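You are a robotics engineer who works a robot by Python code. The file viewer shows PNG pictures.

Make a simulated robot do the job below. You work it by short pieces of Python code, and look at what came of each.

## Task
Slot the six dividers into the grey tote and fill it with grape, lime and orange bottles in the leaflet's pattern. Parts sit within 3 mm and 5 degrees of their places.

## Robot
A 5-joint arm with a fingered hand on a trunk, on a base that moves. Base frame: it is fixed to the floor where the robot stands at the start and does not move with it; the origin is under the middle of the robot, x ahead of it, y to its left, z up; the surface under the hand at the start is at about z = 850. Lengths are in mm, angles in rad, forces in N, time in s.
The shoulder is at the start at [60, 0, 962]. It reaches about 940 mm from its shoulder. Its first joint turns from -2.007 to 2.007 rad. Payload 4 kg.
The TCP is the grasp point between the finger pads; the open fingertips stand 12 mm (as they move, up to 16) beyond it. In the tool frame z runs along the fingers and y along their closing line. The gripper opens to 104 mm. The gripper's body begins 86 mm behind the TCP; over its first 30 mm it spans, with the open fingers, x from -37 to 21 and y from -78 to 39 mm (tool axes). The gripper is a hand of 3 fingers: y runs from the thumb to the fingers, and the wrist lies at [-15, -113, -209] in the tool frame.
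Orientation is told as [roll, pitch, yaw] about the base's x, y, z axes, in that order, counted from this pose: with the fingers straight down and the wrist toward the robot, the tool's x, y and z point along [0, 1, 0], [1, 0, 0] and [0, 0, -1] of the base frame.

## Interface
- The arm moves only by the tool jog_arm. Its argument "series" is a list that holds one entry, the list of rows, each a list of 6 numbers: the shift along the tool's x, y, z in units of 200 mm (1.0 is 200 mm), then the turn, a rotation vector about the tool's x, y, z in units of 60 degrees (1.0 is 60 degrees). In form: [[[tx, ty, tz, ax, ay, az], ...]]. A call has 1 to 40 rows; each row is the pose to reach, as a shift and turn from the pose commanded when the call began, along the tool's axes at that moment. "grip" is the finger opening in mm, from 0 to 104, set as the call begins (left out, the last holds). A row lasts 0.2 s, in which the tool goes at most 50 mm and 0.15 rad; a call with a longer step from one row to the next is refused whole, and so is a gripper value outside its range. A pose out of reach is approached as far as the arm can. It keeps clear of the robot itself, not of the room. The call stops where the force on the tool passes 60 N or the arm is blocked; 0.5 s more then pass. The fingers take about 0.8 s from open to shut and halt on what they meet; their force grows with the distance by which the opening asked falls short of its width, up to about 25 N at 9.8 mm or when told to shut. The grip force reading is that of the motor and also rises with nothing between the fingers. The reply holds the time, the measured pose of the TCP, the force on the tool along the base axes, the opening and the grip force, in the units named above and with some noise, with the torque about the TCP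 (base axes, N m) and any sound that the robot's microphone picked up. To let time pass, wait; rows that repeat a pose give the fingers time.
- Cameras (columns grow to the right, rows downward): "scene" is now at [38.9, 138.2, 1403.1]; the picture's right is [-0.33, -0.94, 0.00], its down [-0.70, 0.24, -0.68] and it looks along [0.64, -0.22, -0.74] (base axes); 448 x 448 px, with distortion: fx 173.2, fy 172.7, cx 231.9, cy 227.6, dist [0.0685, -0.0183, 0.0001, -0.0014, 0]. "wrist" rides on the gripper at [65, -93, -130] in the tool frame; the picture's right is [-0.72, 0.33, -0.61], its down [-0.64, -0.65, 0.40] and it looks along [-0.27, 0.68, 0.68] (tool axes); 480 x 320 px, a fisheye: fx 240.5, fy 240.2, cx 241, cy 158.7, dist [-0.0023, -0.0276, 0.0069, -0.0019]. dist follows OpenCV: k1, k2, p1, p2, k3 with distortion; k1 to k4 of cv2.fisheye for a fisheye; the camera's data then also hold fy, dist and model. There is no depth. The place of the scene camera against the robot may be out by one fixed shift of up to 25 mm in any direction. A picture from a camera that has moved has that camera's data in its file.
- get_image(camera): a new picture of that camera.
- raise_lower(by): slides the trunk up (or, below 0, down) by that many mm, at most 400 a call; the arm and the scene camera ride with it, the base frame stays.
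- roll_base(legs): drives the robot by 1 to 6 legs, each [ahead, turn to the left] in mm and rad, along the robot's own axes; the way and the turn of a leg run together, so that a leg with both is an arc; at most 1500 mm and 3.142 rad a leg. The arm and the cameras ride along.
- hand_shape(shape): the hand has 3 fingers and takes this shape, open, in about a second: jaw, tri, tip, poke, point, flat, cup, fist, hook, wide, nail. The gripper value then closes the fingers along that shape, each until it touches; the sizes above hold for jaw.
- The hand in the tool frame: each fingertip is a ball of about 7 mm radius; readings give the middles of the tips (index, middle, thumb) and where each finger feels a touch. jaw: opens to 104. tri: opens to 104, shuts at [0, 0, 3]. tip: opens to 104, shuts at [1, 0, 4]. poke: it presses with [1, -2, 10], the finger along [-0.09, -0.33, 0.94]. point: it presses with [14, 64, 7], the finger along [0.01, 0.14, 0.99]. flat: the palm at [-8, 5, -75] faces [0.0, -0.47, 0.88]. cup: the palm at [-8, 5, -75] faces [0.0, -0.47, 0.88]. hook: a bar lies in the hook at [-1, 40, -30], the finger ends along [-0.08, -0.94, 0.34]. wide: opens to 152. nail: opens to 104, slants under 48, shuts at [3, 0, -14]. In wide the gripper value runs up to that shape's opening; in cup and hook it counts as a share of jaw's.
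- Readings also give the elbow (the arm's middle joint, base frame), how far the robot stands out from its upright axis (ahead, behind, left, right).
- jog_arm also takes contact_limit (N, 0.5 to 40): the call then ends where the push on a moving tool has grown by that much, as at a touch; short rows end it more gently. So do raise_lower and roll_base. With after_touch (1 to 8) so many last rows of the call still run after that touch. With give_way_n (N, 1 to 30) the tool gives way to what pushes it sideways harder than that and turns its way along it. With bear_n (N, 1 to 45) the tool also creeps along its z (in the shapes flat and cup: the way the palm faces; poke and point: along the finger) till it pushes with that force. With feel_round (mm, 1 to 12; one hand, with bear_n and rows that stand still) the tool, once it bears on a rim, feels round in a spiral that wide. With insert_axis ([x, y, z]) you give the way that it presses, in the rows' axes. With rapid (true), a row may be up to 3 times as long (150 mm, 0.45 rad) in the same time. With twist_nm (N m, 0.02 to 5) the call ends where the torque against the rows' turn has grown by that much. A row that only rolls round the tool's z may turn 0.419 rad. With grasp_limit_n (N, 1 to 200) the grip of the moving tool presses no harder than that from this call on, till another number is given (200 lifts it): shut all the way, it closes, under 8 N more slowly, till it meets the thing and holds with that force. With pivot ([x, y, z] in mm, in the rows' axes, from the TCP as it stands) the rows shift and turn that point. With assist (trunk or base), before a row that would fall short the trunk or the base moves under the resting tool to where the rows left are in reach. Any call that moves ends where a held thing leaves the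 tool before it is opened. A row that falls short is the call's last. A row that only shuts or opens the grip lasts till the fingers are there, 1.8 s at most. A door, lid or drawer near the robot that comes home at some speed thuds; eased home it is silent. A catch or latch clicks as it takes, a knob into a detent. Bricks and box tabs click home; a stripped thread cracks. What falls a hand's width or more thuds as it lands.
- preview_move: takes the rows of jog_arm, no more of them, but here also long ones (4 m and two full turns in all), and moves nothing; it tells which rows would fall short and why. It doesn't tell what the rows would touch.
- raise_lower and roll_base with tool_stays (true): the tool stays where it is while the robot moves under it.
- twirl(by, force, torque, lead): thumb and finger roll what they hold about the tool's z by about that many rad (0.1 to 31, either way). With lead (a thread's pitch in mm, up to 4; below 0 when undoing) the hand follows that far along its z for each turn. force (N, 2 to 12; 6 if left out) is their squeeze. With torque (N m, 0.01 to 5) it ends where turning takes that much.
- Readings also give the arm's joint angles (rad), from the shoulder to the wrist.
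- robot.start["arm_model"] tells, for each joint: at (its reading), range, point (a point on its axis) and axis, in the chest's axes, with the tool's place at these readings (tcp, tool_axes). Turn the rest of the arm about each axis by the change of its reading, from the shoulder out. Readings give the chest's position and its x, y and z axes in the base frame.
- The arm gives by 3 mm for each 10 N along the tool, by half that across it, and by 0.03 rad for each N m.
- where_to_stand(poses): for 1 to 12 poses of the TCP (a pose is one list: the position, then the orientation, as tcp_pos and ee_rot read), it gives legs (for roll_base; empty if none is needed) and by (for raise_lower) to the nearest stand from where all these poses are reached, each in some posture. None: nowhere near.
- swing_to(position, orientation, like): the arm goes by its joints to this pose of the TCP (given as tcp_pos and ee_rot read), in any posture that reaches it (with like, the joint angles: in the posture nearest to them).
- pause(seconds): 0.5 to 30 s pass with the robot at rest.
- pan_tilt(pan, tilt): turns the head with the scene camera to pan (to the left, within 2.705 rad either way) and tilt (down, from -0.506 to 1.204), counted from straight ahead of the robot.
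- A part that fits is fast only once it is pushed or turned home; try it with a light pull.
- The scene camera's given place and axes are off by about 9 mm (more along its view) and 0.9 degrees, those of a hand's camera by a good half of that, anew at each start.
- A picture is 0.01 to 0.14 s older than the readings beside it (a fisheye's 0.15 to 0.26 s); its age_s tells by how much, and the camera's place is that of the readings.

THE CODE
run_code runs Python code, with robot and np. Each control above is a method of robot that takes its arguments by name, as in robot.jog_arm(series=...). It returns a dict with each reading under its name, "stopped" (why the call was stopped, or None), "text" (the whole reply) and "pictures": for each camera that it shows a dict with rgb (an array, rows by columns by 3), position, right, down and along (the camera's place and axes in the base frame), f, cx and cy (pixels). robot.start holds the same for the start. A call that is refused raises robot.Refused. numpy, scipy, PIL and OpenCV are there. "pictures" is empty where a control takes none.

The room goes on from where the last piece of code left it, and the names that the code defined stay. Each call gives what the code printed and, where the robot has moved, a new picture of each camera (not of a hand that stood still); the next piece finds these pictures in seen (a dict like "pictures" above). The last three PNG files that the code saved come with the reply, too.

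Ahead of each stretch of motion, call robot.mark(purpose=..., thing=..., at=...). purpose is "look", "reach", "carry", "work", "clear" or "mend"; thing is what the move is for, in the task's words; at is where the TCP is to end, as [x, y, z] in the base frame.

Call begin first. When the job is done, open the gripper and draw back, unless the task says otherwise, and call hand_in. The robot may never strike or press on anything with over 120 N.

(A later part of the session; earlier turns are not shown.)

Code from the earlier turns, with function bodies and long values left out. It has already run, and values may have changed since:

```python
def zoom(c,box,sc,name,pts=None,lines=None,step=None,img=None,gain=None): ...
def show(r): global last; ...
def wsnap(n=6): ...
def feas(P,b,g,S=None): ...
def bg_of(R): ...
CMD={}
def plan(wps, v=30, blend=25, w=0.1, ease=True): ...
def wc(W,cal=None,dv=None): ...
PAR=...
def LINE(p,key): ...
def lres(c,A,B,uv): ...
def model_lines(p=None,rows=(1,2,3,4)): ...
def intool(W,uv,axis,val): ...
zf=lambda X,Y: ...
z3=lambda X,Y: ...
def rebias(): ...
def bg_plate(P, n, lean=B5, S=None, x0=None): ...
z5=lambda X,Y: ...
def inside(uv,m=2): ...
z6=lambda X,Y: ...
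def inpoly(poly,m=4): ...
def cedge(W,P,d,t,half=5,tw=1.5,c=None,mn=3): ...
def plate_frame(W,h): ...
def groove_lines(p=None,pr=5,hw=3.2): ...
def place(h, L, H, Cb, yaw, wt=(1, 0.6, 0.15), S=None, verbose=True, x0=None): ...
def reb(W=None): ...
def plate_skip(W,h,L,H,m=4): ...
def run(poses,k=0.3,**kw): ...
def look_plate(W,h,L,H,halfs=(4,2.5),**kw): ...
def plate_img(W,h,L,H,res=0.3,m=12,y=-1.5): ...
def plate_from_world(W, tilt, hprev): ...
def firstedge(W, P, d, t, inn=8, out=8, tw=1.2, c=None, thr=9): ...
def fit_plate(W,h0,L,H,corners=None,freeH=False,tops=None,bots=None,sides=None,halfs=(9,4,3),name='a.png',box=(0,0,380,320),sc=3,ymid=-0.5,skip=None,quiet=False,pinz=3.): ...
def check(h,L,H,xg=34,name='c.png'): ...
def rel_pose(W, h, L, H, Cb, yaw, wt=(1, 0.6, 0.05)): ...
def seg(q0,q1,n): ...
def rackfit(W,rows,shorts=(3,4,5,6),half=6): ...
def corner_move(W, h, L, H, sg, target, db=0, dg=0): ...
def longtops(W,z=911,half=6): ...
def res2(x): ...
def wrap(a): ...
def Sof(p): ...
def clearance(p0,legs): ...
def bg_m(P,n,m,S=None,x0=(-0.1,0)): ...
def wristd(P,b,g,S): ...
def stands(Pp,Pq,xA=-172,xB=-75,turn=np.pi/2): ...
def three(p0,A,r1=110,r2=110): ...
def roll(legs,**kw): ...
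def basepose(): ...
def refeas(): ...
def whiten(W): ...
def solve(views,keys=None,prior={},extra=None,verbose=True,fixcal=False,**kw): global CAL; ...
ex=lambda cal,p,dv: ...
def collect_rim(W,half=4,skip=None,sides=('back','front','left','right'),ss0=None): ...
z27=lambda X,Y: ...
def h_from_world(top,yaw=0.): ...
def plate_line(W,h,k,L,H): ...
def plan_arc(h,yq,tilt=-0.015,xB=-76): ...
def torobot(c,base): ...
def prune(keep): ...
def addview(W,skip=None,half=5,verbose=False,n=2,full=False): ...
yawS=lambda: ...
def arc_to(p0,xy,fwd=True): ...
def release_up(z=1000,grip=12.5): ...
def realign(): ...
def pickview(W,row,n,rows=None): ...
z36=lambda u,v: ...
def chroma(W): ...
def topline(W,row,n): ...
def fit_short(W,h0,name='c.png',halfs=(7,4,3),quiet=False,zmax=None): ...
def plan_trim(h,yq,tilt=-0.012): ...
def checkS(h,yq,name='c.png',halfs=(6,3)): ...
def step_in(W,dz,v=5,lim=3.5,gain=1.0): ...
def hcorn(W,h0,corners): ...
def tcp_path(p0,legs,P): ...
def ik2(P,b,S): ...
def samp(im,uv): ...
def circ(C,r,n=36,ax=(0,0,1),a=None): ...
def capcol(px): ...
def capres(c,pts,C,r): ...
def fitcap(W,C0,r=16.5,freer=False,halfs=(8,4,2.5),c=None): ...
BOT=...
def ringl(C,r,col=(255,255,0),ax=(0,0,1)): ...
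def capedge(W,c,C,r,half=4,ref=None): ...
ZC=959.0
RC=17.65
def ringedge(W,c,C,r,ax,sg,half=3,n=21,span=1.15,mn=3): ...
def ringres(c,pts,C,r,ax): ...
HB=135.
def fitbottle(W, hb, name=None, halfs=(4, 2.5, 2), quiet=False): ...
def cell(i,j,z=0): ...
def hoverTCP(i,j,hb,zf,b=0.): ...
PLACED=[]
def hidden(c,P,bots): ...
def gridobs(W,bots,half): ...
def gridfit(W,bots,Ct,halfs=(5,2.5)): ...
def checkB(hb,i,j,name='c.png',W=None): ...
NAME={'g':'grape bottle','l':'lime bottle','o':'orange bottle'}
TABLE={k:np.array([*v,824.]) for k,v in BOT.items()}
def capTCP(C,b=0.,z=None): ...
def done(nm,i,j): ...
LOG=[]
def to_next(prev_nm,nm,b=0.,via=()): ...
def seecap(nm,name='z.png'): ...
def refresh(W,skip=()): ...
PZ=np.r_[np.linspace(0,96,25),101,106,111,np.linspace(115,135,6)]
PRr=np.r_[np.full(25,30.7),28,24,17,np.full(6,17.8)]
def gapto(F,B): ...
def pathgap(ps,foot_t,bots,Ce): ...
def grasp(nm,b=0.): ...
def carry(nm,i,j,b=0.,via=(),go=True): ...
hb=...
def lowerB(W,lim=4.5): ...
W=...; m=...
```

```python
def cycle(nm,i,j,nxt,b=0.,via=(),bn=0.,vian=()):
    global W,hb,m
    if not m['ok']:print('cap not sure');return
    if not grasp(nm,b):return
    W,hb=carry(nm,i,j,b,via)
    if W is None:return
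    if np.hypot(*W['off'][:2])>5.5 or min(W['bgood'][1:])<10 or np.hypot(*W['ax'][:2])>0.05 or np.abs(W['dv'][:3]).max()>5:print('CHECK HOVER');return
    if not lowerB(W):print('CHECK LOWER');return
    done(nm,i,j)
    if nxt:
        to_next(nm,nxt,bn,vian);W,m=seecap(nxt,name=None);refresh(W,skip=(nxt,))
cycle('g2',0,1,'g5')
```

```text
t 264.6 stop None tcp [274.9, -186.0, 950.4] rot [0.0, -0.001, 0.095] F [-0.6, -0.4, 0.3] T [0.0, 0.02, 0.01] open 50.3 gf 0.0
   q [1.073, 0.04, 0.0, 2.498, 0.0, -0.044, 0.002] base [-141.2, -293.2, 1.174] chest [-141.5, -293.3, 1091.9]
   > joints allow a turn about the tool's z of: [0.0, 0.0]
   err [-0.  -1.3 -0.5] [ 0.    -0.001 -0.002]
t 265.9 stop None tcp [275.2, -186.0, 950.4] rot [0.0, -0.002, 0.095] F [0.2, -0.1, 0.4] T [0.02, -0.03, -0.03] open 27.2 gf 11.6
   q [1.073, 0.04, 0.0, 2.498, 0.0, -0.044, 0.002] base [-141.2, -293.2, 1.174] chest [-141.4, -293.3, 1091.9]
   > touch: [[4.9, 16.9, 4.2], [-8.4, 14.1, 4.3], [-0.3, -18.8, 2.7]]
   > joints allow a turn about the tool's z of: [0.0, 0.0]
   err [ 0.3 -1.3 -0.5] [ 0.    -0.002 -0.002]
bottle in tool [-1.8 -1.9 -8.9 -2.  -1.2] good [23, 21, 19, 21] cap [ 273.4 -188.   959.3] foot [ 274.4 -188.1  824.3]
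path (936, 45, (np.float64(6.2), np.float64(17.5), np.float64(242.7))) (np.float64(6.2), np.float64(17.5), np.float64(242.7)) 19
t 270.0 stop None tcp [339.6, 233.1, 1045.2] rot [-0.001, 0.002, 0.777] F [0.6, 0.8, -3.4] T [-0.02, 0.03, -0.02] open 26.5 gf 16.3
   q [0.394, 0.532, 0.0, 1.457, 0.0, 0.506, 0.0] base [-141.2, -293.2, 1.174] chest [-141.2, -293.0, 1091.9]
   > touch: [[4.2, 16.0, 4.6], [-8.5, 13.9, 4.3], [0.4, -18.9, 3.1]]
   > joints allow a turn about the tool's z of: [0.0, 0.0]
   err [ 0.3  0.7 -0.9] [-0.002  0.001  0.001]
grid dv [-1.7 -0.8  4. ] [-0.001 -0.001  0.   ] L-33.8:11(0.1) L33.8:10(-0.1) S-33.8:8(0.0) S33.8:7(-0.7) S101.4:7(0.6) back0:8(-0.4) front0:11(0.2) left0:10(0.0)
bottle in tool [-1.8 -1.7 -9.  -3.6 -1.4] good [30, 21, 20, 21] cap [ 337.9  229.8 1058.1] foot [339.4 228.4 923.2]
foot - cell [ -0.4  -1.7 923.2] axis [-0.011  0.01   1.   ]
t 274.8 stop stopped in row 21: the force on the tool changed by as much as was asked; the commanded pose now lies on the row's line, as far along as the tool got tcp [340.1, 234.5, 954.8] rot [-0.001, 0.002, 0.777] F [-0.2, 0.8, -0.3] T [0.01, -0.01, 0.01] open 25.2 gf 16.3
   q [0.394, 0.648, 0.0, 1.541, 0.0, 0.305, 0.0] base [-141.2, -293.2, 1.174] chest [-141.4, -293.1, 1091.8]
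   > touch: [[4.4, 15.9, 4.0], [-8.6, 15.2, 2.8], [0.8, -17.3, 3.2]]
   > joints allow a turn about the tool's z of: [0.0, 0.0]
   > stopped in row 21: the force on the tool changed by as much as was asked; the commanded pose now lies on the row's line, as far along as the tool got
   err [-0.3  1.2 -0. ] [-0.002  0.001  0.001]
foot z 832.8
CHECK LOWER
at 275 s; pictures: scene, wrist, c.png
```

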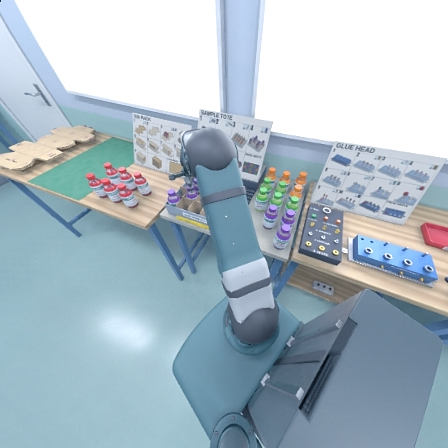

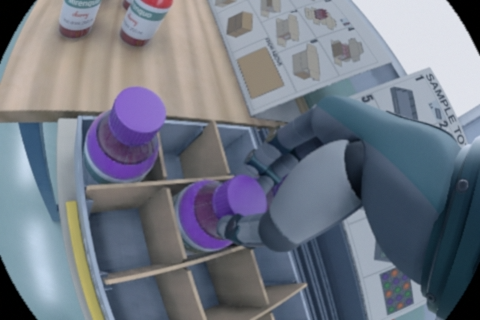

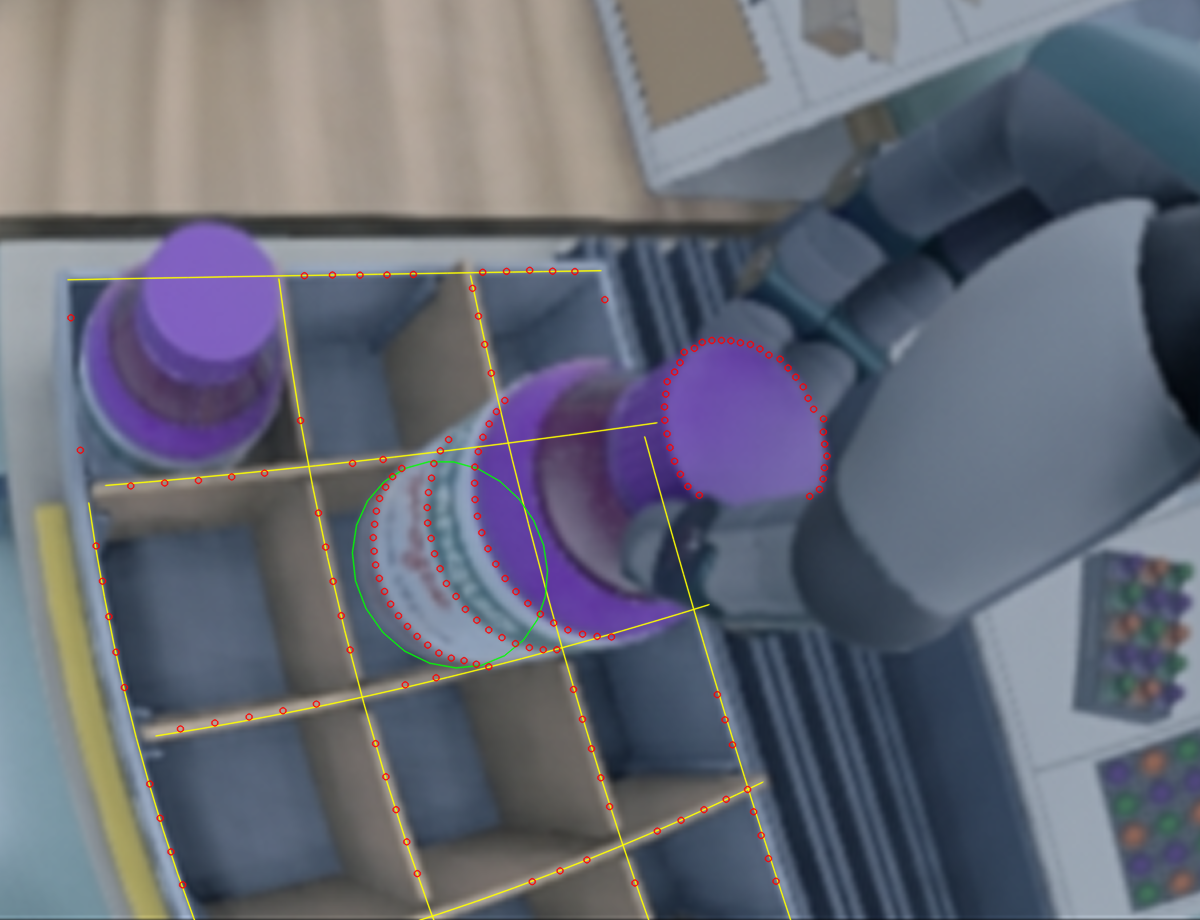

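```python
def lowerB(W,lim=4.5):
    x,y,z=CMD['P'];x-=W['off'][0];y-=W['off'][1];zt=828+(W['tcp'][2]+W['dv'][2]-W['foot'][2]);zf=z-(W['tcp'][2]-zt);ax=W['ax'];lx,ly=np.clip(-ax[:2]*HB*0.5,-1.5,1.5)
    b,g,_=bg_of(CMD['R'])
    r=run(plan([[x,y,z-4,b,g,5],[x,y,z-22,b,g,5],[x+lx,y+ly,zf+5,b,g,5],[x+lx,y+ly,zf-6,b,g,2.5]],blend=2,ease=False),contact_limit=lim,k=0)
    d=r['tcp_pos'][2]-zt;print('above floor',round(d,1))
    return bool(r['stopped']) and d<3
done('g2',0,1);to_next('g2','g5');W,m=seecap('g5',name=None);refresh(W,skip=('g5',))
```

```text
t 276.1 stop None tcp [340.2, 233.9, 955.1] rot [-0.003, 0.002, 0.777] F [-0.5, 0.9, -0.2] T [-0.01, 0.01, 0.01] open 50.5 gf 0.0
   q [0.396, 0.648, 0.0, 1.543, 0.0, 0.305, -0.002] base [-141.2, -293.2, 1.174] chest [-141.4, -293.2, 1091.9]
   > joints allow a turn about the tool's z of: [0.0, 0.0]
   err [-0.2  0.6  0.3] [-0.004 -0.001  0.001]
t 279.8 stop None tcp [369.0, -187.2, 986.8] rot [0.003, 0.002, 0.072] F [-0.3, 0.5, 0.1] T [0.03, -0.01, 0.01] open 50.2 gf 0.1
   q [1.096, 0.183, 0.0, 2.164, 0.0, 0.15, 0.003] base [-141.2, -293.2, 1.174] chest [-141.5, -293.2, 1091.9]
   > joints allow a turn about the tool's z of: [0.0, 0.0]
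   err [-0.9 -1.  -1.2] [ 0.003  0.002 -0.003]
cap g5 [ 368.3 -188.7  959. ] good 36 col 1 free r 17.45 moved [-0.7 -0.4]
also [('l1', [470.1, -112.9]), ('l4', [556.7, -109.2]), ('l5', [556.8, -188.9]), ('o2', [654.8, -108.8]), ('o3', [650.9, -189.1])]
at 280 s; pictures: scene, wrist
```

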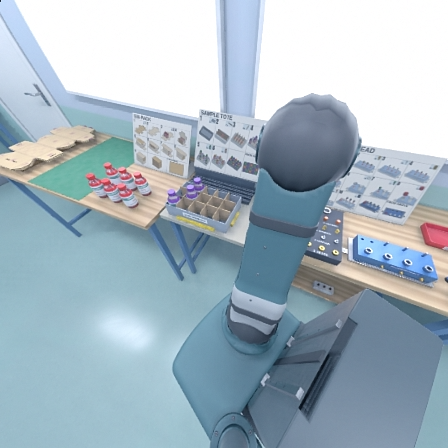

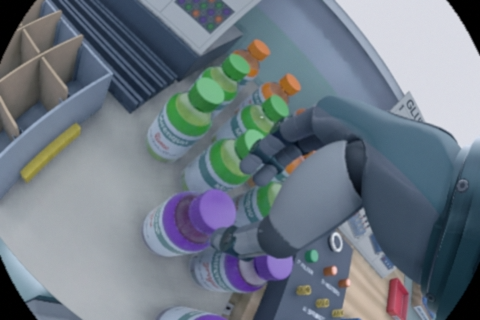

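```python
TABLE['g3'][:2]=(274.5,-268.5)
cycle('g5',0,-1,'g3')
```

```text
t 281.1 stop None tcp [370.4, -185.6, 951.4] rot [0.002, 0.003, 0.074] F [-1.2, -0.2, -0.4] T [0.01, -0.01, 0.01] open 50.2 gf 0.0
   q [1.093, 0.262, 0.0, 2.189, 0.0, 0.049, 0.005] base [-141.2, -293.2, 1.174] chest [-141.4, -293.3, 1091.9]
   > joints allow a turn about the tool's z of: [0.0, 0.0]
   err [0.8 0.5 0.1] [ 0.002  0.003 -0.001]
t 282.6 stop None tcp [370.4, -185.6, 951.1] rot [0.002, 0.003, 0.074] F [0.5, 0.2, 0.0] T [0.0, 0.0, 0.04] open 28.8 gf 16.4
   q [1.093, 0.262, 0.0, 2.189, 0.0, 0.047, 0.005] base [-141.2, -293.2, 1.174] chest [-141.3, -293.3, 1091.9]
   > touch: [[5.8, 16.8, 4.4], [-9.5, 14.8, 3.5], [-0.1, -17.8, 2.5]]
   > joints allow a turn about the tool's z of: [0.0, 0.0]
   err [ 0.8  0.5 -0.2] [ 0.002  0.003 -0.001]
bottle in tool [-2.1 -0.8 -7.8 -2.1 -0.5] good [25, 21, 20, 21] cap [ 369.7 -187.8  958.9] foot [ 369.6 -187.5  823.9]
path (936, 45, (np.float64(19.4), np.float64(17.5), np.float64(206.9))) (np.float64(19.4), np.float64(17.5), np.float64(206.9)) 15
t 286.1 stop None tcp [338.9, 96.0, 1046.8] rot [-0.001, 0.003, 0.608] F [-0.4, -0.6, -2.6] T [0.0, -0.01, -0.04] open 28.1 gf 16.3
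   q [0.565, 0.284, 0.0, 1.827, 0.0, 0.386, -0.003] base [-141.2, -293.2, 1.174] chest [-141.4, -293.2, 1091.9]
   > touch: [[5.2, 17.2, 4.2], [-9.4, 15.9, 4.3], [-0.6, -18.0, 3.5]]
   > joints allow a turn about the tool's z of: [0.0, 0.0]
   err [ 0.3 -0.9 -0.4] [-0.003  0.002  0.002]
grid dv [-1.5 -0.6  0.7] [-0.002 -0.002 -0.003] L-33.8:22(0.1) L33.8:13(-0.1) S-101.4:6(0.3) S-33.8:8(0.3) S33.8:14(-0.4) S101.4:5(0.0) back0:6(-0.5) front0:19(0.0) left0:9(0.3) right0:10(-0.3)
bottle in tool [-2.2 -0.8 -7.8 -3.1 -0.9] good [34, 21, 20, 20] cap [ 337.9   93.2 1055.4] foot [338.4  91.9 920.4]
foot - cell [ -1.   -3.  920.4] axis [-0.003  0.01   1.   ]
t 290.9 stop stopped in row 22: the force on the tool changed by as much as was asked; the commanded pose now lies on the row's line, as far along as the tool got tcp [340.7, 99.4, 955.2] rot [0.001, 0.003, 0.608] F [0.4, 0.0, -1.1] T [-0.01, 0.03, -0.03] open 28.0 gf 15.7
   q [0.562, 0.429, 0.0, 1.908, 0.0, 0.161, -0.002] base [-141.2, -293.2, 1.174] chest [-141.4, -293.2, 1091.8]
   > touch: [[5.7, 15.5, 4.1], [-9.0, 14.9, 4.5], [-1.1, -18.1, 2.3]]
   > joints allow a turn about the tool's z of: [0.0, 0.0]
   > stopped in row 22: the force on the tool changed by as much as was asked; the commanded pose now lies on the row's line, as far along as the tool got
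   err [0.9 0.2 0. ] [-0.001  0.003 -0.   ]
above floor 0.0
t 292.1 stop None tcp [340.8, 99.5, 955.0] rot [0.001, 0.003, 0.608] F [-0.5, 1.1, -1.2] T [0.02, 0.01, 0.03] open 48.8 gf 0.0
   q [0.562, 0.431, 0.0, 1.908, 0.0, 0.159, -0.002] base [-141.2, -293.2, 1.174] chest [-141.4, -293.2, 1091.9]
   > mean force: [0.02, -0.28, -0.03]
   > joints allow a turn about the tool's z of: [0.0, 0.0]
   err [ 1.   0.3 -0.2] [-0.001  0.003 -0.   ]
t 295.5 stop None tcp [275.4, -265.4, 988.2] rot [-0.002, -0.002, -0.108] F [0.0, 0.6, -0.1] T [0.02, -0.02, 0.03] open 49.0 gf 0.1
   q [1.278, -0.07, 0.0, 2.466, 0.0, 0.099, -0.002] base [-141.2, -293.2, 1.174] chest [-141.5, -293.3, 1091.9]
   > joints allow a turn about the tool's z of: [0.0, 0.0]
   err [-0.3  1.2  0.2] [-0.002 -0.002  0.003]
cap g3 [ 273.2 -266.4  959. ] good 36 col 1 free r 17.52 moved [-1.3  2.1]
also [('l1', [467.7, -113.4]), ('l2', [460.8, -188.1]), ('l3', [461.0, -267.1]), ('l5', [553.5, -188.6]), ('o1', [554.3, -267.5]), ('o3', [647.9, -189.0]), ('o4', [675.7, -271.6])]
at 296 s; pictures: scene, wrist, c.png
```

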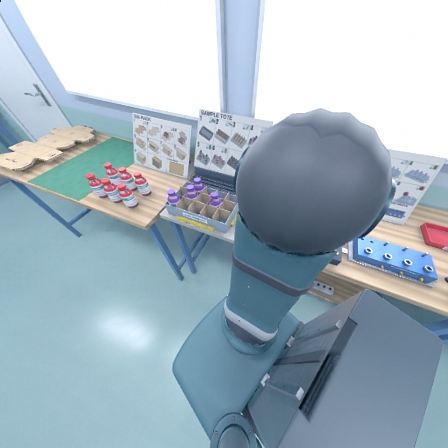

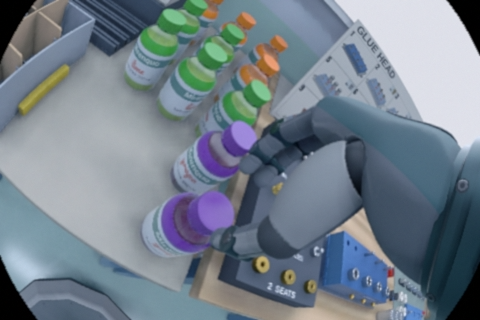

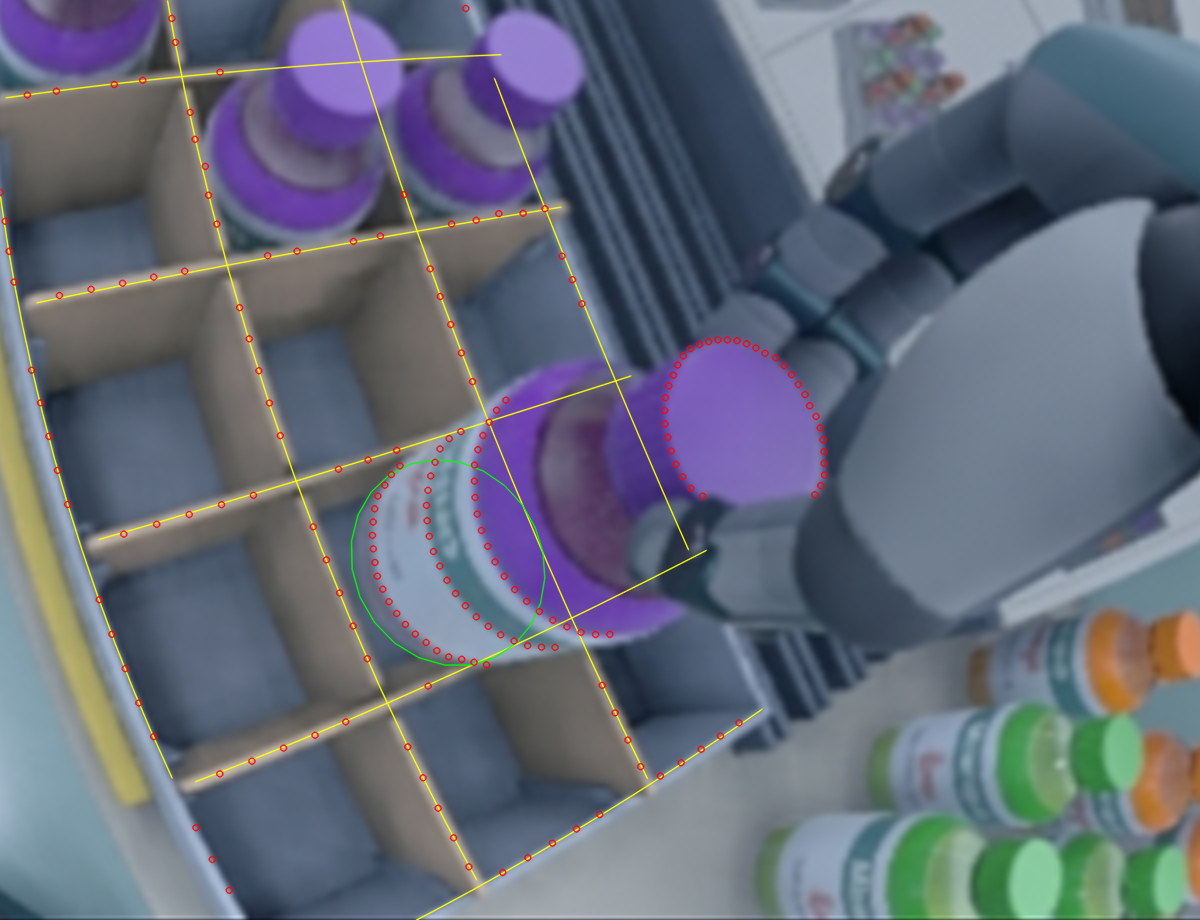

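```python
_h0=hoverTCP
def hoverTCP(i,j,hb,zf,b=0.):return _h0(i,j,hb,zf,b)+[0.8,1.5,0]
cycle('g3',-1,-1,'g6')
```

```text
t 296.8 stop None tcp [276.0, -264.1, 950.8] rot [0.0, 0.0, -0.108] F [-0.6, 0.2, -0.1] T [0.0, 0.01, 0.0] open 49.0 gf 0.1
   q [1.278, 0.028, 0.0, 2.505, 0.0, -0.037, -0.002] base [-141.2, -293.2, 1.174] chest [-141.3, -293.3, 1091.9]
   > joints allow a turn about the tool's z of: [0.0, 0.0]
   err [ 1.5  1.1 -0.2] [ 0.     0.    -0.001]
t 298.1 stop None tcp [276.1, -264.2, 951.0] rot [0.0, -0.002, -0.108] F [-0.3, 0.2, -0.1] T [0.01, -0.03, 0.02] open 29.4 gf 11.5
   q [1.278, 0.028, 0.0, 2.505, 0.0, -0.037, -0.002] base [-141.2, -293.2, 1.174] chest [-141.3, -293.3, 1091.9]
   > mean force: [0.13, -0.14, -0.19]
   > touch: [[4.9, 16.6, 4.3], [-7.4, 15.3, 4.6], [0.9, -16.9, 2.1]]
   > joints allow a turn about the tool's z of: [0.0, 0.0]
   err [1.6 1.  0. ] [-0.    -0.002 -0.001]
bottle in tool [-1.2 -1.6 -7.4 -1.3 -0.8] good [23, 21, 20, 21] cap [ 274.3 -265.2  958.4] foot [ 275.4 -265.5  823.4]
path (936, 45, (np.float64(5.4), np.float64(17.5), np.float64(309.9))) (np.float64(5.4), np.float64(17.5), np.float64(309.9)) 17
t 301.9 stop None tcp [274.5, 97.3, 1048.8] rot [0.003, 0.0, 0.675] F [-0.3, 0.1, -3.3] T [-0.04, -0.01, -0.01] open 27.7 gf 15.6
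   q [0.492, 0.147, 0.0, 2.007, 0.0, 0.342, 0.003] base [-141.2, -293.2, 1.174] chest [-141.3, -293.1, 1091.9]
   > touch: [[4.9, 16.5, 4.0], [-8.8, 15.6, 3.8], [0.4, -18.0, 3.5]]
   > joints allow a turn about the tool's z of: [0.0, 0.0]
   err [ 2.2 -0.8  1.2] [ 0.002  0.002 -0.007]
grid dv [-2.9 -1.1  2.4] [-0.002 -0.001  0.   ] L-33.8:15(0.1) L33.8:7(-0.0) S-101.4:2(0.4) S-33.8:3(0.4) S33.8:12(-0.1) S101.4:5(0.1) back0:4(-0.7) front0:22(0.1) left0:7(0.3) right0:13(-0.4)
bottle in tool [-1.2 -0.7 -7.2 -3.8 -1.3] good [32, 21, 19, 20] cap [ 271.7   94.8 1058.4] foot [272.8  92.5 923.5]
foot - cell [  1.1  -2.6 923.5] axis [-0.008  0.017  1.   ]
t 307.0 stop stopped in row 23: the force on the tool changed by as much as was asked; the commanded pose now lies on the row's line, as far along as the tool got tcp [272.7, 99.0, 957.1] rot [0.0, 0.0, 0.682] F [-0.8, -0.3, 0.3] T [-0.04, 0.05, 0.01] open 26.4 gf 16.1
   q [0.489, 0.305, 0.0, 2.101, 0.0, 0.091, 0.0] base [-141.2, -293.2, 1.174] chest [-141.4, -293.3, 1091.9]
   > touch: [[4.8, 15.9, 4.1], [-8.4, 15.5, 3.5], [1.2, -18.5, 2.3]]
   > joints allow a turn about the tool's z of: [0.0, 0.0]
   > stopped in row 23: the force on the tool changed by as much as was asked; the commanded pose now lies on the row's line, as far along as the tool got
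   err [ 0.9 -0.6  0. ] [-0.    -0.    -0.002]
above floor 1.3
t 308.1 stop None tcp [272.6, 99.2, 957.0] rot [0.0, -0.002, 0.682] F [0.3, -0.4, -0.1] T [0.01, 0.0, -0.01] open 48.5 gf 0.0
   q [0.489, 0.305, 0.0, 2.101, 0.0, 0.089, 0.0] base [-141.2, -293.2, 1.174] chest [-141.5, -293.2, 1091.9]
   > joints allow a turn about the tool's z of: [0.0, 0.0]
   err [ 0.8 -0.4 -0.1] [ 0.001 -0.002 -0.003]
t 311.6 stop None tcp [371.5, -267.8, 986.6] rot [-0.002, 0.001, -0.088] F [0.1, -0.1, 0.6] T [0.0, -0.01, -0.04] open 48.5 gf 0.1
   q [1.26, 0.187, 0.0, 2.164, 0.0, 0.147, -0.003] base [-141.2, -293.2, 1.174] chest [-141.5, -293.2, 1091.9]
   > joints allow a turn about the tool's z of: [0.0, 0.0]
   err [ 0.3 -0.7 -1.4] [-0.002  0.001  0.002]
cap g6 [ 369. -267.  959.] good 38 col 1 free r 17.59 moved [-1.  2.]
also [('l1', [471.3, -111.1]), ('l2', [464.2, -187.2]), ('l4', [558.5, -107.7]), ('l5', [558.8, -187.3]), ('o1', [558.8, -267.3]), ('o3', [653.2, -187.6]), ('o4', [682.9, -271.9])]
at 312 s; pictures: scene, wrist, c.png
```

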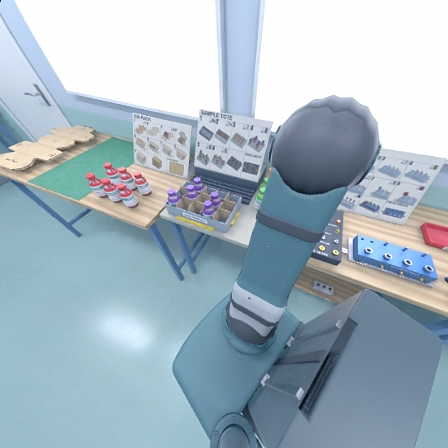

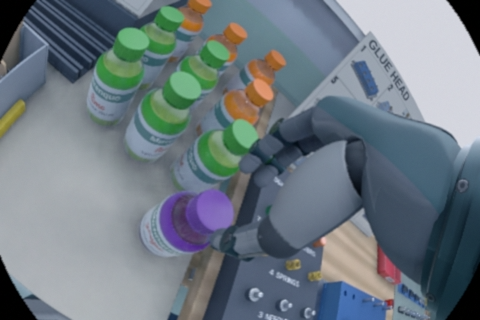

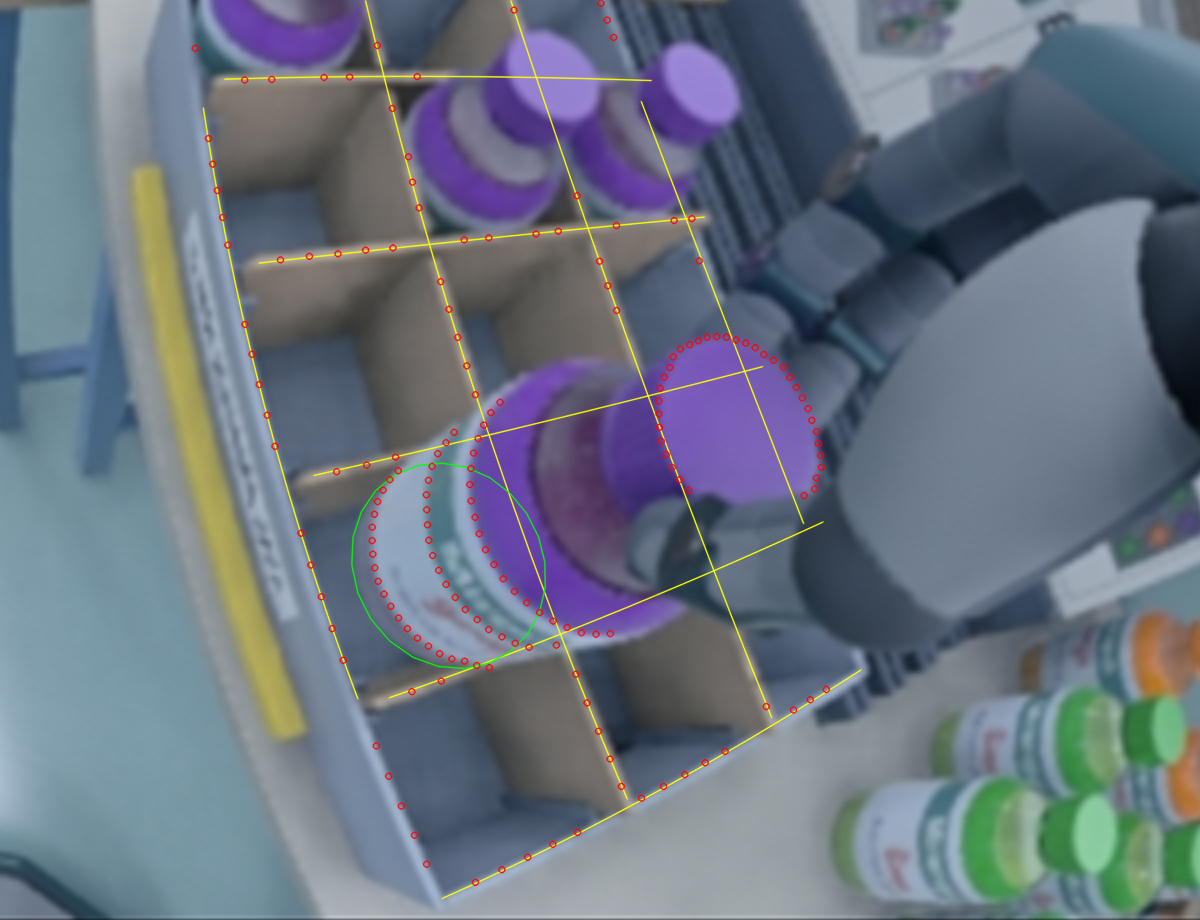

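```python
cycle('g6',1,-2,'l1')
```

```text
t 312.9 stop None tcp [370.6, -265.0, 950.7] rot [-0.001, 0.001, -0.086] F [0.2, -0.5, -0.4] T [0.0, 0.0, 0.0] open 48.5 gf 0.0
   q [1.255, 0.257, 0.0, 2.197, 0.0, 0.042, 0.0] base [-141.2, -293.2, 1.174] chest [-141.4, -293.3, 1091.9]
   > joints allow a turn about the tool's z of: [0.0, 0.0]
   err [ 0.6 -0.2 -0.6] [-0.001  0.001 -0.   ]
t 314.2 stop None tcp [370.5, -265.1, 950.6] rot [-0.001, 0.0, -0.086] F [-0.1, -0.5, -0.4] T [0.01, 0.01, 0.0] open 29.0 gf 11.3
   q [1.255, 0.257, 0.0, 2.197, 0.0, 0.042, 0.0] base [-141.2, -293.2, 1.174] chest [-141.4, -293.3, 1091.9]
   > touch: [[4.6, 17.2, 4.2], [-9.1, 16.2, 3.9], [0.1, -17.2, 2.6]]
   > joints allow a turn about the tool's z of: [0.0, 0.0]
   err [ 0.5 -0.3 -0.7] [-0.001  0.    -0.   ]
bottle in tool [-2.2 -1.3 -8.2 -2.  -1.2] good [26, 21, 21, 21] cap [ 369.  -267.1  958.8] foot [ 369.1 -267.1  823.8]
path (936, 45, (np.float64(24.4), np.float64(17.6), np.float64(175.0))) (np.float64(24.4), np.float64(17.6), np.float64(175.0)) 15
t 317.5 stop None tcp [408.2, 31.0, 1046.4] rot [0.005, -0.002, 0.44] F [0.1, -0.9, -3.1] T [-0.01, 0.01, 0.0] open 28.2 gf 16.3
   q [0.724, 0.351, 0.0, 1.735, 0.0, 0.408, 0.007] base [-141.2, -293.2, 1.174] chest [-141.1, -293.1, 1091.9]
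   > touch: [[3.9, 17.3, 3.6], [-9.7, 16.2, 3.2], [0.3, -17.3, 3.3]]
   > joints allow a turn about the tool's z of: [0.0, 0.0]
   err [ 0.5  0.1 -0.4] [ 0.005  0.    -0.007]
grid dv [-0.3 -2.6  3.1] [-0.002  0.001  0.001] L-33.8:19(0.2) L33.8:15(0.0) S-101.4:10(0.3) S-33.8:6(0.1) S33.8:11(-0.1) S101.4:3(0.2) back0:12(-0.1) front0:7(0.2) left0:10(0.2) right0:10(-0.3)
bottle in tool [-2.5  0.1 -8.  -1.9 -0.1] good [28, 21, 20, 21] cap [ 409.    26.2 1057.5] foot [408.5  27.1 922.5]
foot - cell [  1.8   0.  922.5] axis [ 0.004 -0.007  1.   ]
t 322.4 stop stopped in row 22: the force on the tool changed by as much as was asked; the commanded pose now lies on the row's line, as far along as the tool got tcp [406.8, 31.5, 956.0] rot [0.007, -0.002, 0.44] F [0.1, 0.7, -1.7] T [0.01, 0.03, -0.01] open 28.2 gf 16.2
   q [0.723, 0.478, 0.0, 1.831, 0.0, 0.185, 0.009] base [-141.2, -293.2, 1.174] chest [-141.4, -293.2, 1091.8]
   > touch: [[5.5, 16.7, 3.7], [-9.0, 15.5, 4.0], [0.5, -16.8, 3.4]]
   > joints allow a turn about the tool's z of: [0.0, 0.0]
   > stopped in row 22: the force on the tool changed by as much as was asked; the commanded pose now lies on the row's line, as far along as the tool got
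   err [1.2 0.2 0. ] [ 0.007  0.001 -0.009]
above floor 1.0
t 323.6 stop None tcp [407.0, 31.5, 955.8] rot [0.007, -0.002, 0.44] F [0.4, 0.0, -0.4] T [0.04, -0.03, 0.0] open 49.6 gf 0.1
   q [0.723, 0.48, 0.0, 1.831, 0.0, 0.183, 0.009] base [-141.2, -293.2, 1.174] chest [-141.4, -293.3, 1091.9]
   > mean force: [0.15, -0.02, -0.45]
   > joints allow a turn about the tool's z of: [0.0, 0.0]
   err [ 1.4  0.2 -0.2] [ 0.007  0.001 -0.009]
t 326.1 stop None tcp [472.8, -110.1, 986.8] rot [0.001, 0.006, 0.186] F [-0.9, 0.2, 0.4] T [0.0, 0.0, 0.01] open 49.6 gf 0.2
   q [0.981, 0.466, 0.0, 1.742, 0.0, 0.295, 0.003] base [-141.2, -293.2, 1.174] chest [-141.5, -293.2, 1091.9]
   > joints allow a turn about the tool's z of: [0.0, 0.0]
   err [ 0.9 -1.1 -1.2] [-0.     0.006 -0.004]
cap l1 [ 471.9 -112.   959. ] good 39 col 2 free r 17.45 moved [ 0.7 -0.9]
also [('l2', [464.7, -188.0]), ('o1', [559.6, -268.2])]
at 326 s; pictures: scene, wrist, c.png
```

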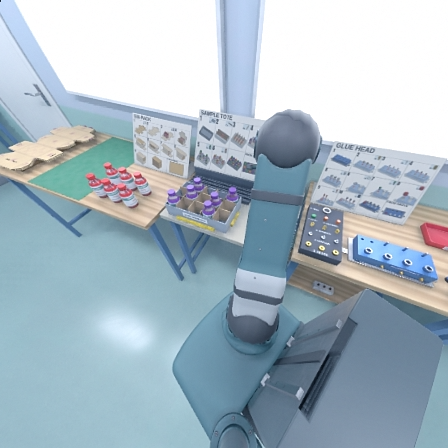

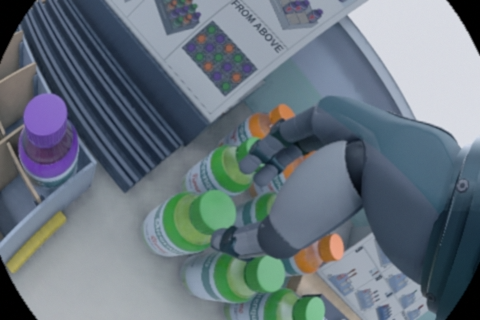

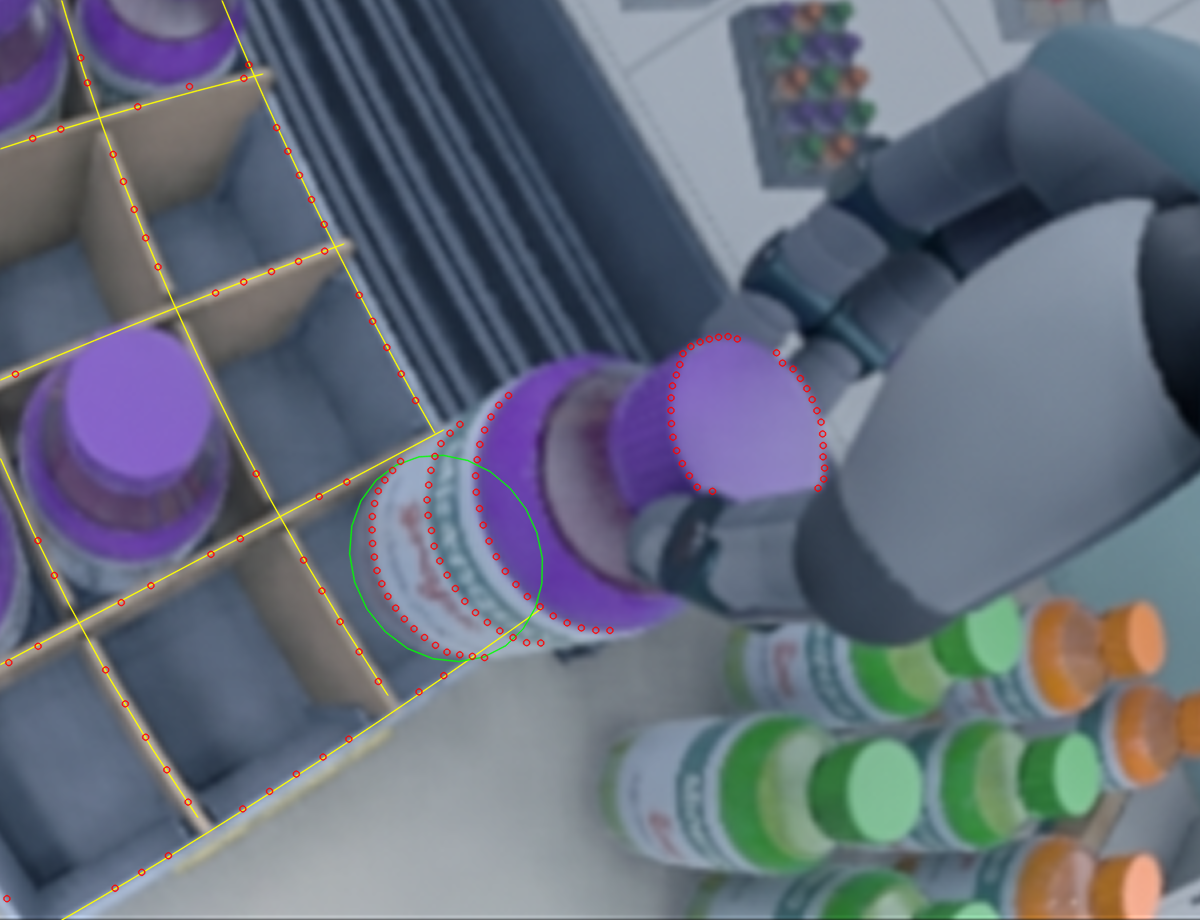

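```python
cycle('l1',1,2,'l4')
```

```text
t 327.5 stop None tcp [471.4, -108.4, 950.9] rot [0.004, -0.001, 0.185] F [-0.1, -0.1, 0.5] T [0.02, 0.04, 0.02] open 49.6 gf 0.1
   q [0.981, 0.52, 0.0, 1.778, 0.0, 0.195, 0.005] base [-141.2, -293.2, 1.174] chest [-141.5, -293.3, 1091.9]
   > joints allow a turn about the tool's z of: [0.0, 0.0]
   err [-0.7  0.9 -0.4] [ 0.004 -0.    -0.005]
t 328.8 stop None tcp [471.7, -108.2, 950.8] rot [0.004, -0.003, 0.185] F [-0.3, -0.5, 0.1] T [0.01, -0.04, 0.03] open 29.5 gf 11.3
   q [0.979, 0.52, 0.0, 1.778, 0.0, 0.194, 0.005] base [-141.2, -293.2, 1.174] chest [-141.3, -293.2, 1091.9]
   > touch: [[5.4, 16.1, 3.8], [-9.6, 15.5, 4.0], [0.6, -18.2, 2.8]]
   > joints allow a turn about the tool's z of: [0.0, 0.0]
   err [-0.4  1.1 -0.5] [ 0.004 -0.002 -0.005]
bottle in tool [-2.2 -2.2 -8.3 -2.6 -1.8] good [31, 21, 20, 21] cap [ 469.9 -110.8  959. ] foot [ 470.7 -110.6  824. ]
path (984, 70, (np.float64(7.7), np.float64(59.0), np.float64(80.3))) (np.float64(7.7), np.float64(59.0), np.float64(80.3)) 22
t 333.6 stop None tcp [408.9, 303.7, 1047.0] rot [0.003, -0.001, 0.775] F [0.1, 0.0, -3.4] T [0.01, 0.0, -0.02] open 27.5 gf 16.1
   q [0.393, 0.885, 0.0, 0.85, 0.0, 0.761, 0.005] base [-141.2, -293.2, 1.174] chest [-141.2, -292.9, 1091.9]
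   > touch: [[6.0, 16.6, 4.3], [-10.3, 15.2, 3.6], [0.1, -16.9, 2.6]]
   > joints allow a turn about the tool's z of: [0.0, 0.0]
   err [1.  1.6 0.3] [ 0.003  0.001 -0.004]
grid dv [-1.5 -1.   0.8] [-0.     0.001 -0.001] L-33.8:5(0.2) L33.8:6(-0.0) S101.4:11(-0.1) back0:1(-0.1) front0:2(-0.2) left0:6(0.2)
bottle in tool [-2.3 -0.5 -8.1 -2.1 -1.3] good [30, 21, 20, 15] cap [ 408.7  300.7 1055.9] foot [407.7 300.7 920.9]
foot - cell [  0.1   3.2 920.9] axis [0.007 0.    1.   ]
t 338.5 stop stopped in row 22: the force on the tool changed by as much as was asked; the commanded pose now lies on the row's line, as far along as the tool got tcp [407.1, 300.1, 955.5] rot [0.001, -0.001, 0.775] F [0.5, 0.5, -0.7] T [-0.03, 0.04, -0.04] open 26.2 gf 16.3
   q [0.394, 0.942, 0.0, 1.005, 0.0, 0.55, 0.003] base [-141.2, -293.2, 1.174] chest [-141.4, -293.2, 1091.8]
   > touch: [[4.0, 15.7, 4.3], [-9.2, 14.7, 4.0], [-0.2, -18.3, 2.4]]
   > joints allow a turn about the tool's z of: [0.0, 0.0]
   > stopped in row 22: the force on the tool changed by as much as was asked; the commanded pose now lies on the row's line, as far along as the tool got
   err [-0.3  1.3  0. ] [ 0.001 -0.    -0.001]
above floor 0.6
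t 339.7 stop None tcp [407.0, 300.4, 956.8] rot [0.001, -0.001, 0.775] F [0.5, 0.1, 0.6] T [0.01, 0.01, 0.02] open 49.9 gf 0.0
   q [0.394, 0.939, 0.0, 1.012, 0.0, 0.545, 0.003] base [-141.2, -293.2, 1.174] chest [-141.4, -293.2, 1091.9]
   > joints allow a turn about the tool's z of: [0.0, 0.0]
   err [-0.4  1.6  1.3] [ 0.001 -0.    -0.001]
t 343.4 stop None tcp [559.6, -105.0, 987.0] rot [0.0, 0.002, 0.17] F [0.2, 0.1, 0.5] T [-0.01, 0.01, 0.01] open 50.2 gf 0.1
   q [0.998, 0.695, 0.0, 1.36, 0.0, 0.442, 0.003] base [-141.2, -293.2, 1.174] chest [-141.4, -293.2, 1091.9]
   > joints allow a turn about the tool's z of: [0.0, 0.0]
   err [ 0.4  0.6 -1. ] [-0.     0.002 -0.001]
cap l4 [ 558.7 -106.7  959. ] good 36 col 2 free r 17.42 moved [0.2 1.1]
also []
at 343 s; pictures: scene, wrist, c.png
```

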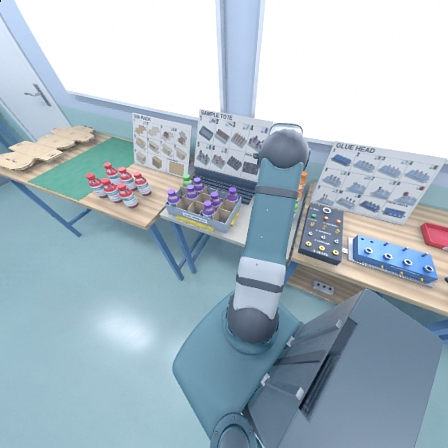

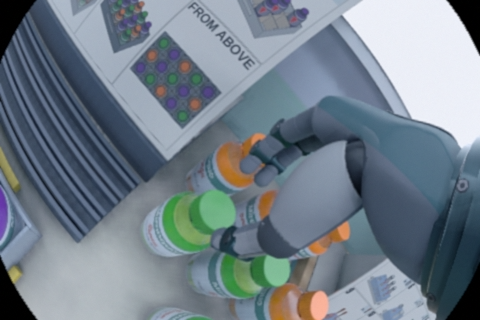

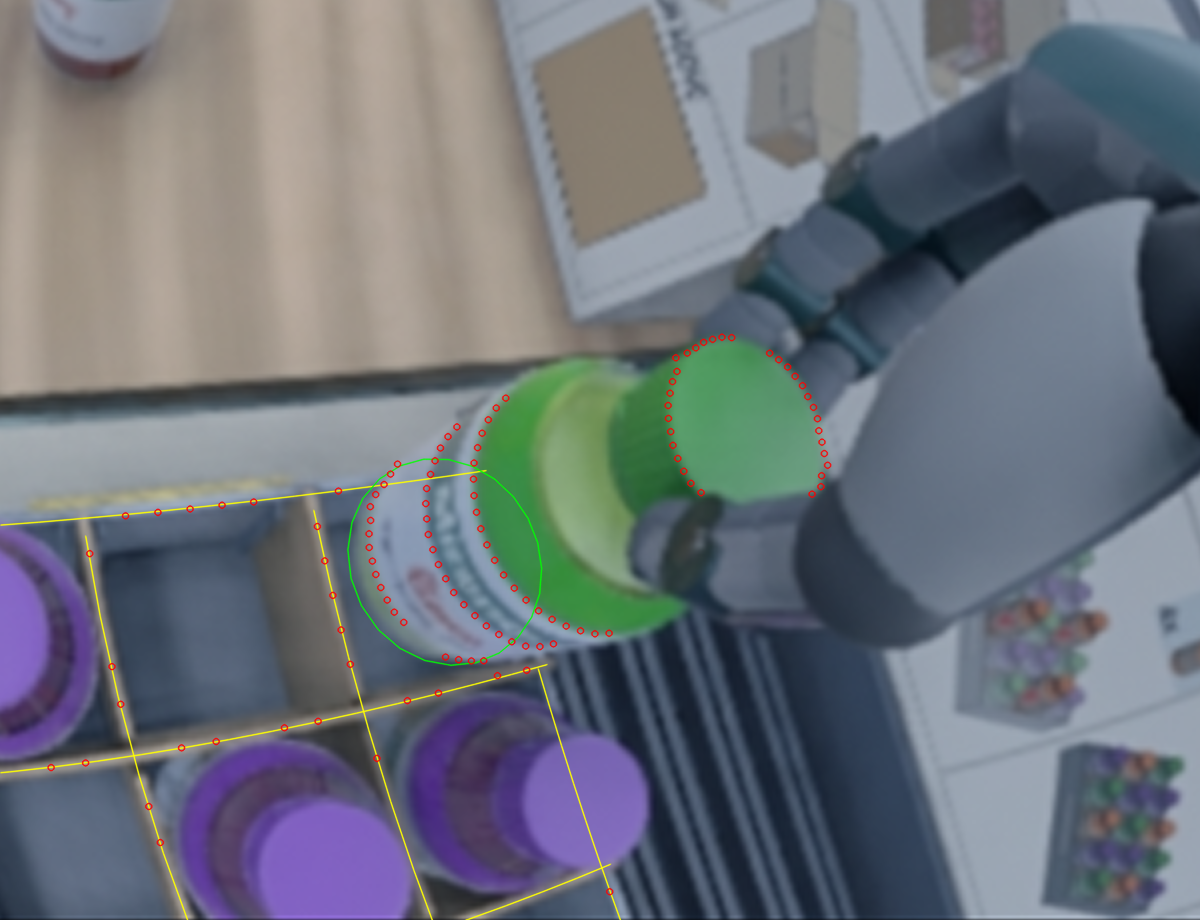

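```python
def hoverTCP(i,j,hb,zf,b=0.):return _h0(i,j,hb,zf,b)+[0.2,0.7,0]
cycle('l4',1,-1,'l2')
```

```text
t 344.6 stop None tcp [559.0, -105.1, 950.2] rot [0.002, 0.002, 0.17] F [0.3, -0.4, -0.7] T [0.0, 0.01, -0.01] open 50.2 gf 0.0
   q [0.998, 0.742, 0.0, 1.386, 0.0, 0.368, 0.003] base [-141.2, -293.2, 1.174] chest [-141.3, -293.3, 1091.9]
   > joints allow a turn about the tool's z of: [0.0, 0.0]
   err [-0.2 -0.3 -1. ] [ 0.002  0.002 -0.002]
t 345.9 stop None tcp [559.1, -105.1, 950.3] rot [0.0, 0.002, 0.17] F [0.4, 1.1, 0.6] T [0.02, 0.0, -0.01] open 29.4 gf 11.1
   q [0.998, 0.742, 0.0, 1.386, 0.0, 0.367, 0.003] base [-141.2, -293.2, 1.174] chest [-141.3, -293.3, 1091.9]
   > touch: [[5.4, 16.3, 3.4], [-9.0, 15.5, 4.8], [-1.0, -17.8, 2.8]]
   > joints allow a turn about the tool's z of: [0.0, 0.0]
   err [-0.1 -0.3 -1. ] [-0.     0.002 -0.002]
bottle in tool [-2.3 -1.9 -8.1 -2.5 -0.2] good [32, 21, 20, 21] cap [ 557.6 -107.7  958.4] foot [ 559.1 -107.7  823.4]
path (984, 70, (np.float64(6.4), np.float64(60.7), np.float64(31.7))) (np.float64(6.4), np.float64(60.7), np.float64(31.7)) 18
t 350.0 stop None tcp [405.8, 97.9, 1045.6] rot [0.0, -0.006, 0.545] F [-0.2, -0.2, -2.6] T [0.03, 0.03, -0.01] open 27.2 gf 16.6
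   q [0.625, 0.433, 0.0, 1.614, 0.0, 0.443, -0.002] base [-141.2, -293.2, 1.174] chest [-141.3, -293.2, 1091.9]
   > touch: [[5.3, 17.4, 3.9], [-9.2, 15.2, 4.7], [0.2, -18.8, 2.7]]
   > joints allow a turn about the tool's z of: [0.0, 0.0]
   err [-0.2  0.3 -1.3] [ 0.003 -0.005 -0.   ]
grid dv [-1.6 -0.1  0.6] [-0.    -0.     0.002] L-33.8:14(0.2) L33.8:15(-0.0) S-101.4:4(0.1) S-33.8:7(0.1) S33.8:15(-0.2) S101.4:6(0.0) back0:6(-0.2) front0:11(-0.0) left0:5(0.3) right0:1(-0.3)
bottle in tool [-1.9 -1.1 -8.1 -2.1 -1.1] good [31, 21, 20, 11] cap [ 404.2   95.5 1054.3] foot [405.1  95.8 919.3]
foot - cell [ -1.8   1.1 919.3] axis [-0.006 -0.002  1.   ]
t 354.9 stop stopped in row 22: the force on the tool changed by as much as was asked; the commanded pose now lies on the row's line, as far along as the tool got tcp [407.3, 97.6, 956.7] rot [-0.002, -0.004, 0.545] F [-0.4, -0.4, -1.2] T [0.0, 0.06, 0.02] open 27.2 gf 15.7
   q [0.627, 0.559, 0.0, 1.695, 0.0, 0.239, -0.003] base [-141.2, -293.2, 1.174] chest [-141.3, -293.1, 1091.9]
   > touch: [[5.3, 16.3, 4.3], [-9.3, 15.2, 4.2], [-1.7, -18.9, 2.4]]
   > joints allow a turn about the tool's z of: [0.0, 0.0]
   > stopped in row 22: the force on the tool changed by as much as was asked; the commanded pose now lies on the row's line, as far along as the tool got
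   err [-0.9  1.   0. ] [ 0.    -0.004  0.003]
above floor 1.8
t 356.1 stop None tcp [409.0, 95.7, 956.8] rot [-0.003, -0.006, 0.544] F [0.8, -0.6, -0.4] T [-0.02, 0.01, 0.02] open 49.9 gf 0.0
   q [0.628, 0.559, 0.0, 1.695, 0.0, 0.237, -0.005] base [-141.2, -293.2, 1.174] chest [-141.4, -293.3, 1091.9]
   > joints allow a turn about the tool's z of: [0.0, 0.0]
   err [ 0.8 -0.9  0.1] [ 0.001 -0.007  0.002]
t 359.1 stop None tcp [465.0, -185.9, 985.8] rot [-0.001, -0.001, 0.065] F [0.6, -0.4, 0.3] T [0.01, -0.02, 0.01] open 49.6 gf 0.0
   q [1.107, 0.417, 0.0, 1.824, 0.0, 0.251, -0.002] base [-141.2, -293.2, 1.174] chest [-141.4, -293.3, 1091.9]
   > joints allow a turn about the tool's z of: [0.0, 0.0]
   err [-0.6  0.  -2.2] [-0.001 -0.001  0.002]
cap l2 [ 461.7 -186.6  959. ] good 30 col 2 free r 17.25 moved [-3.1  1.3]
also [('o2', [651.7, -107.2]), ('o3', [647.3, -186.5])]
at 359 s; pictures: scene, wrist, c.png
```

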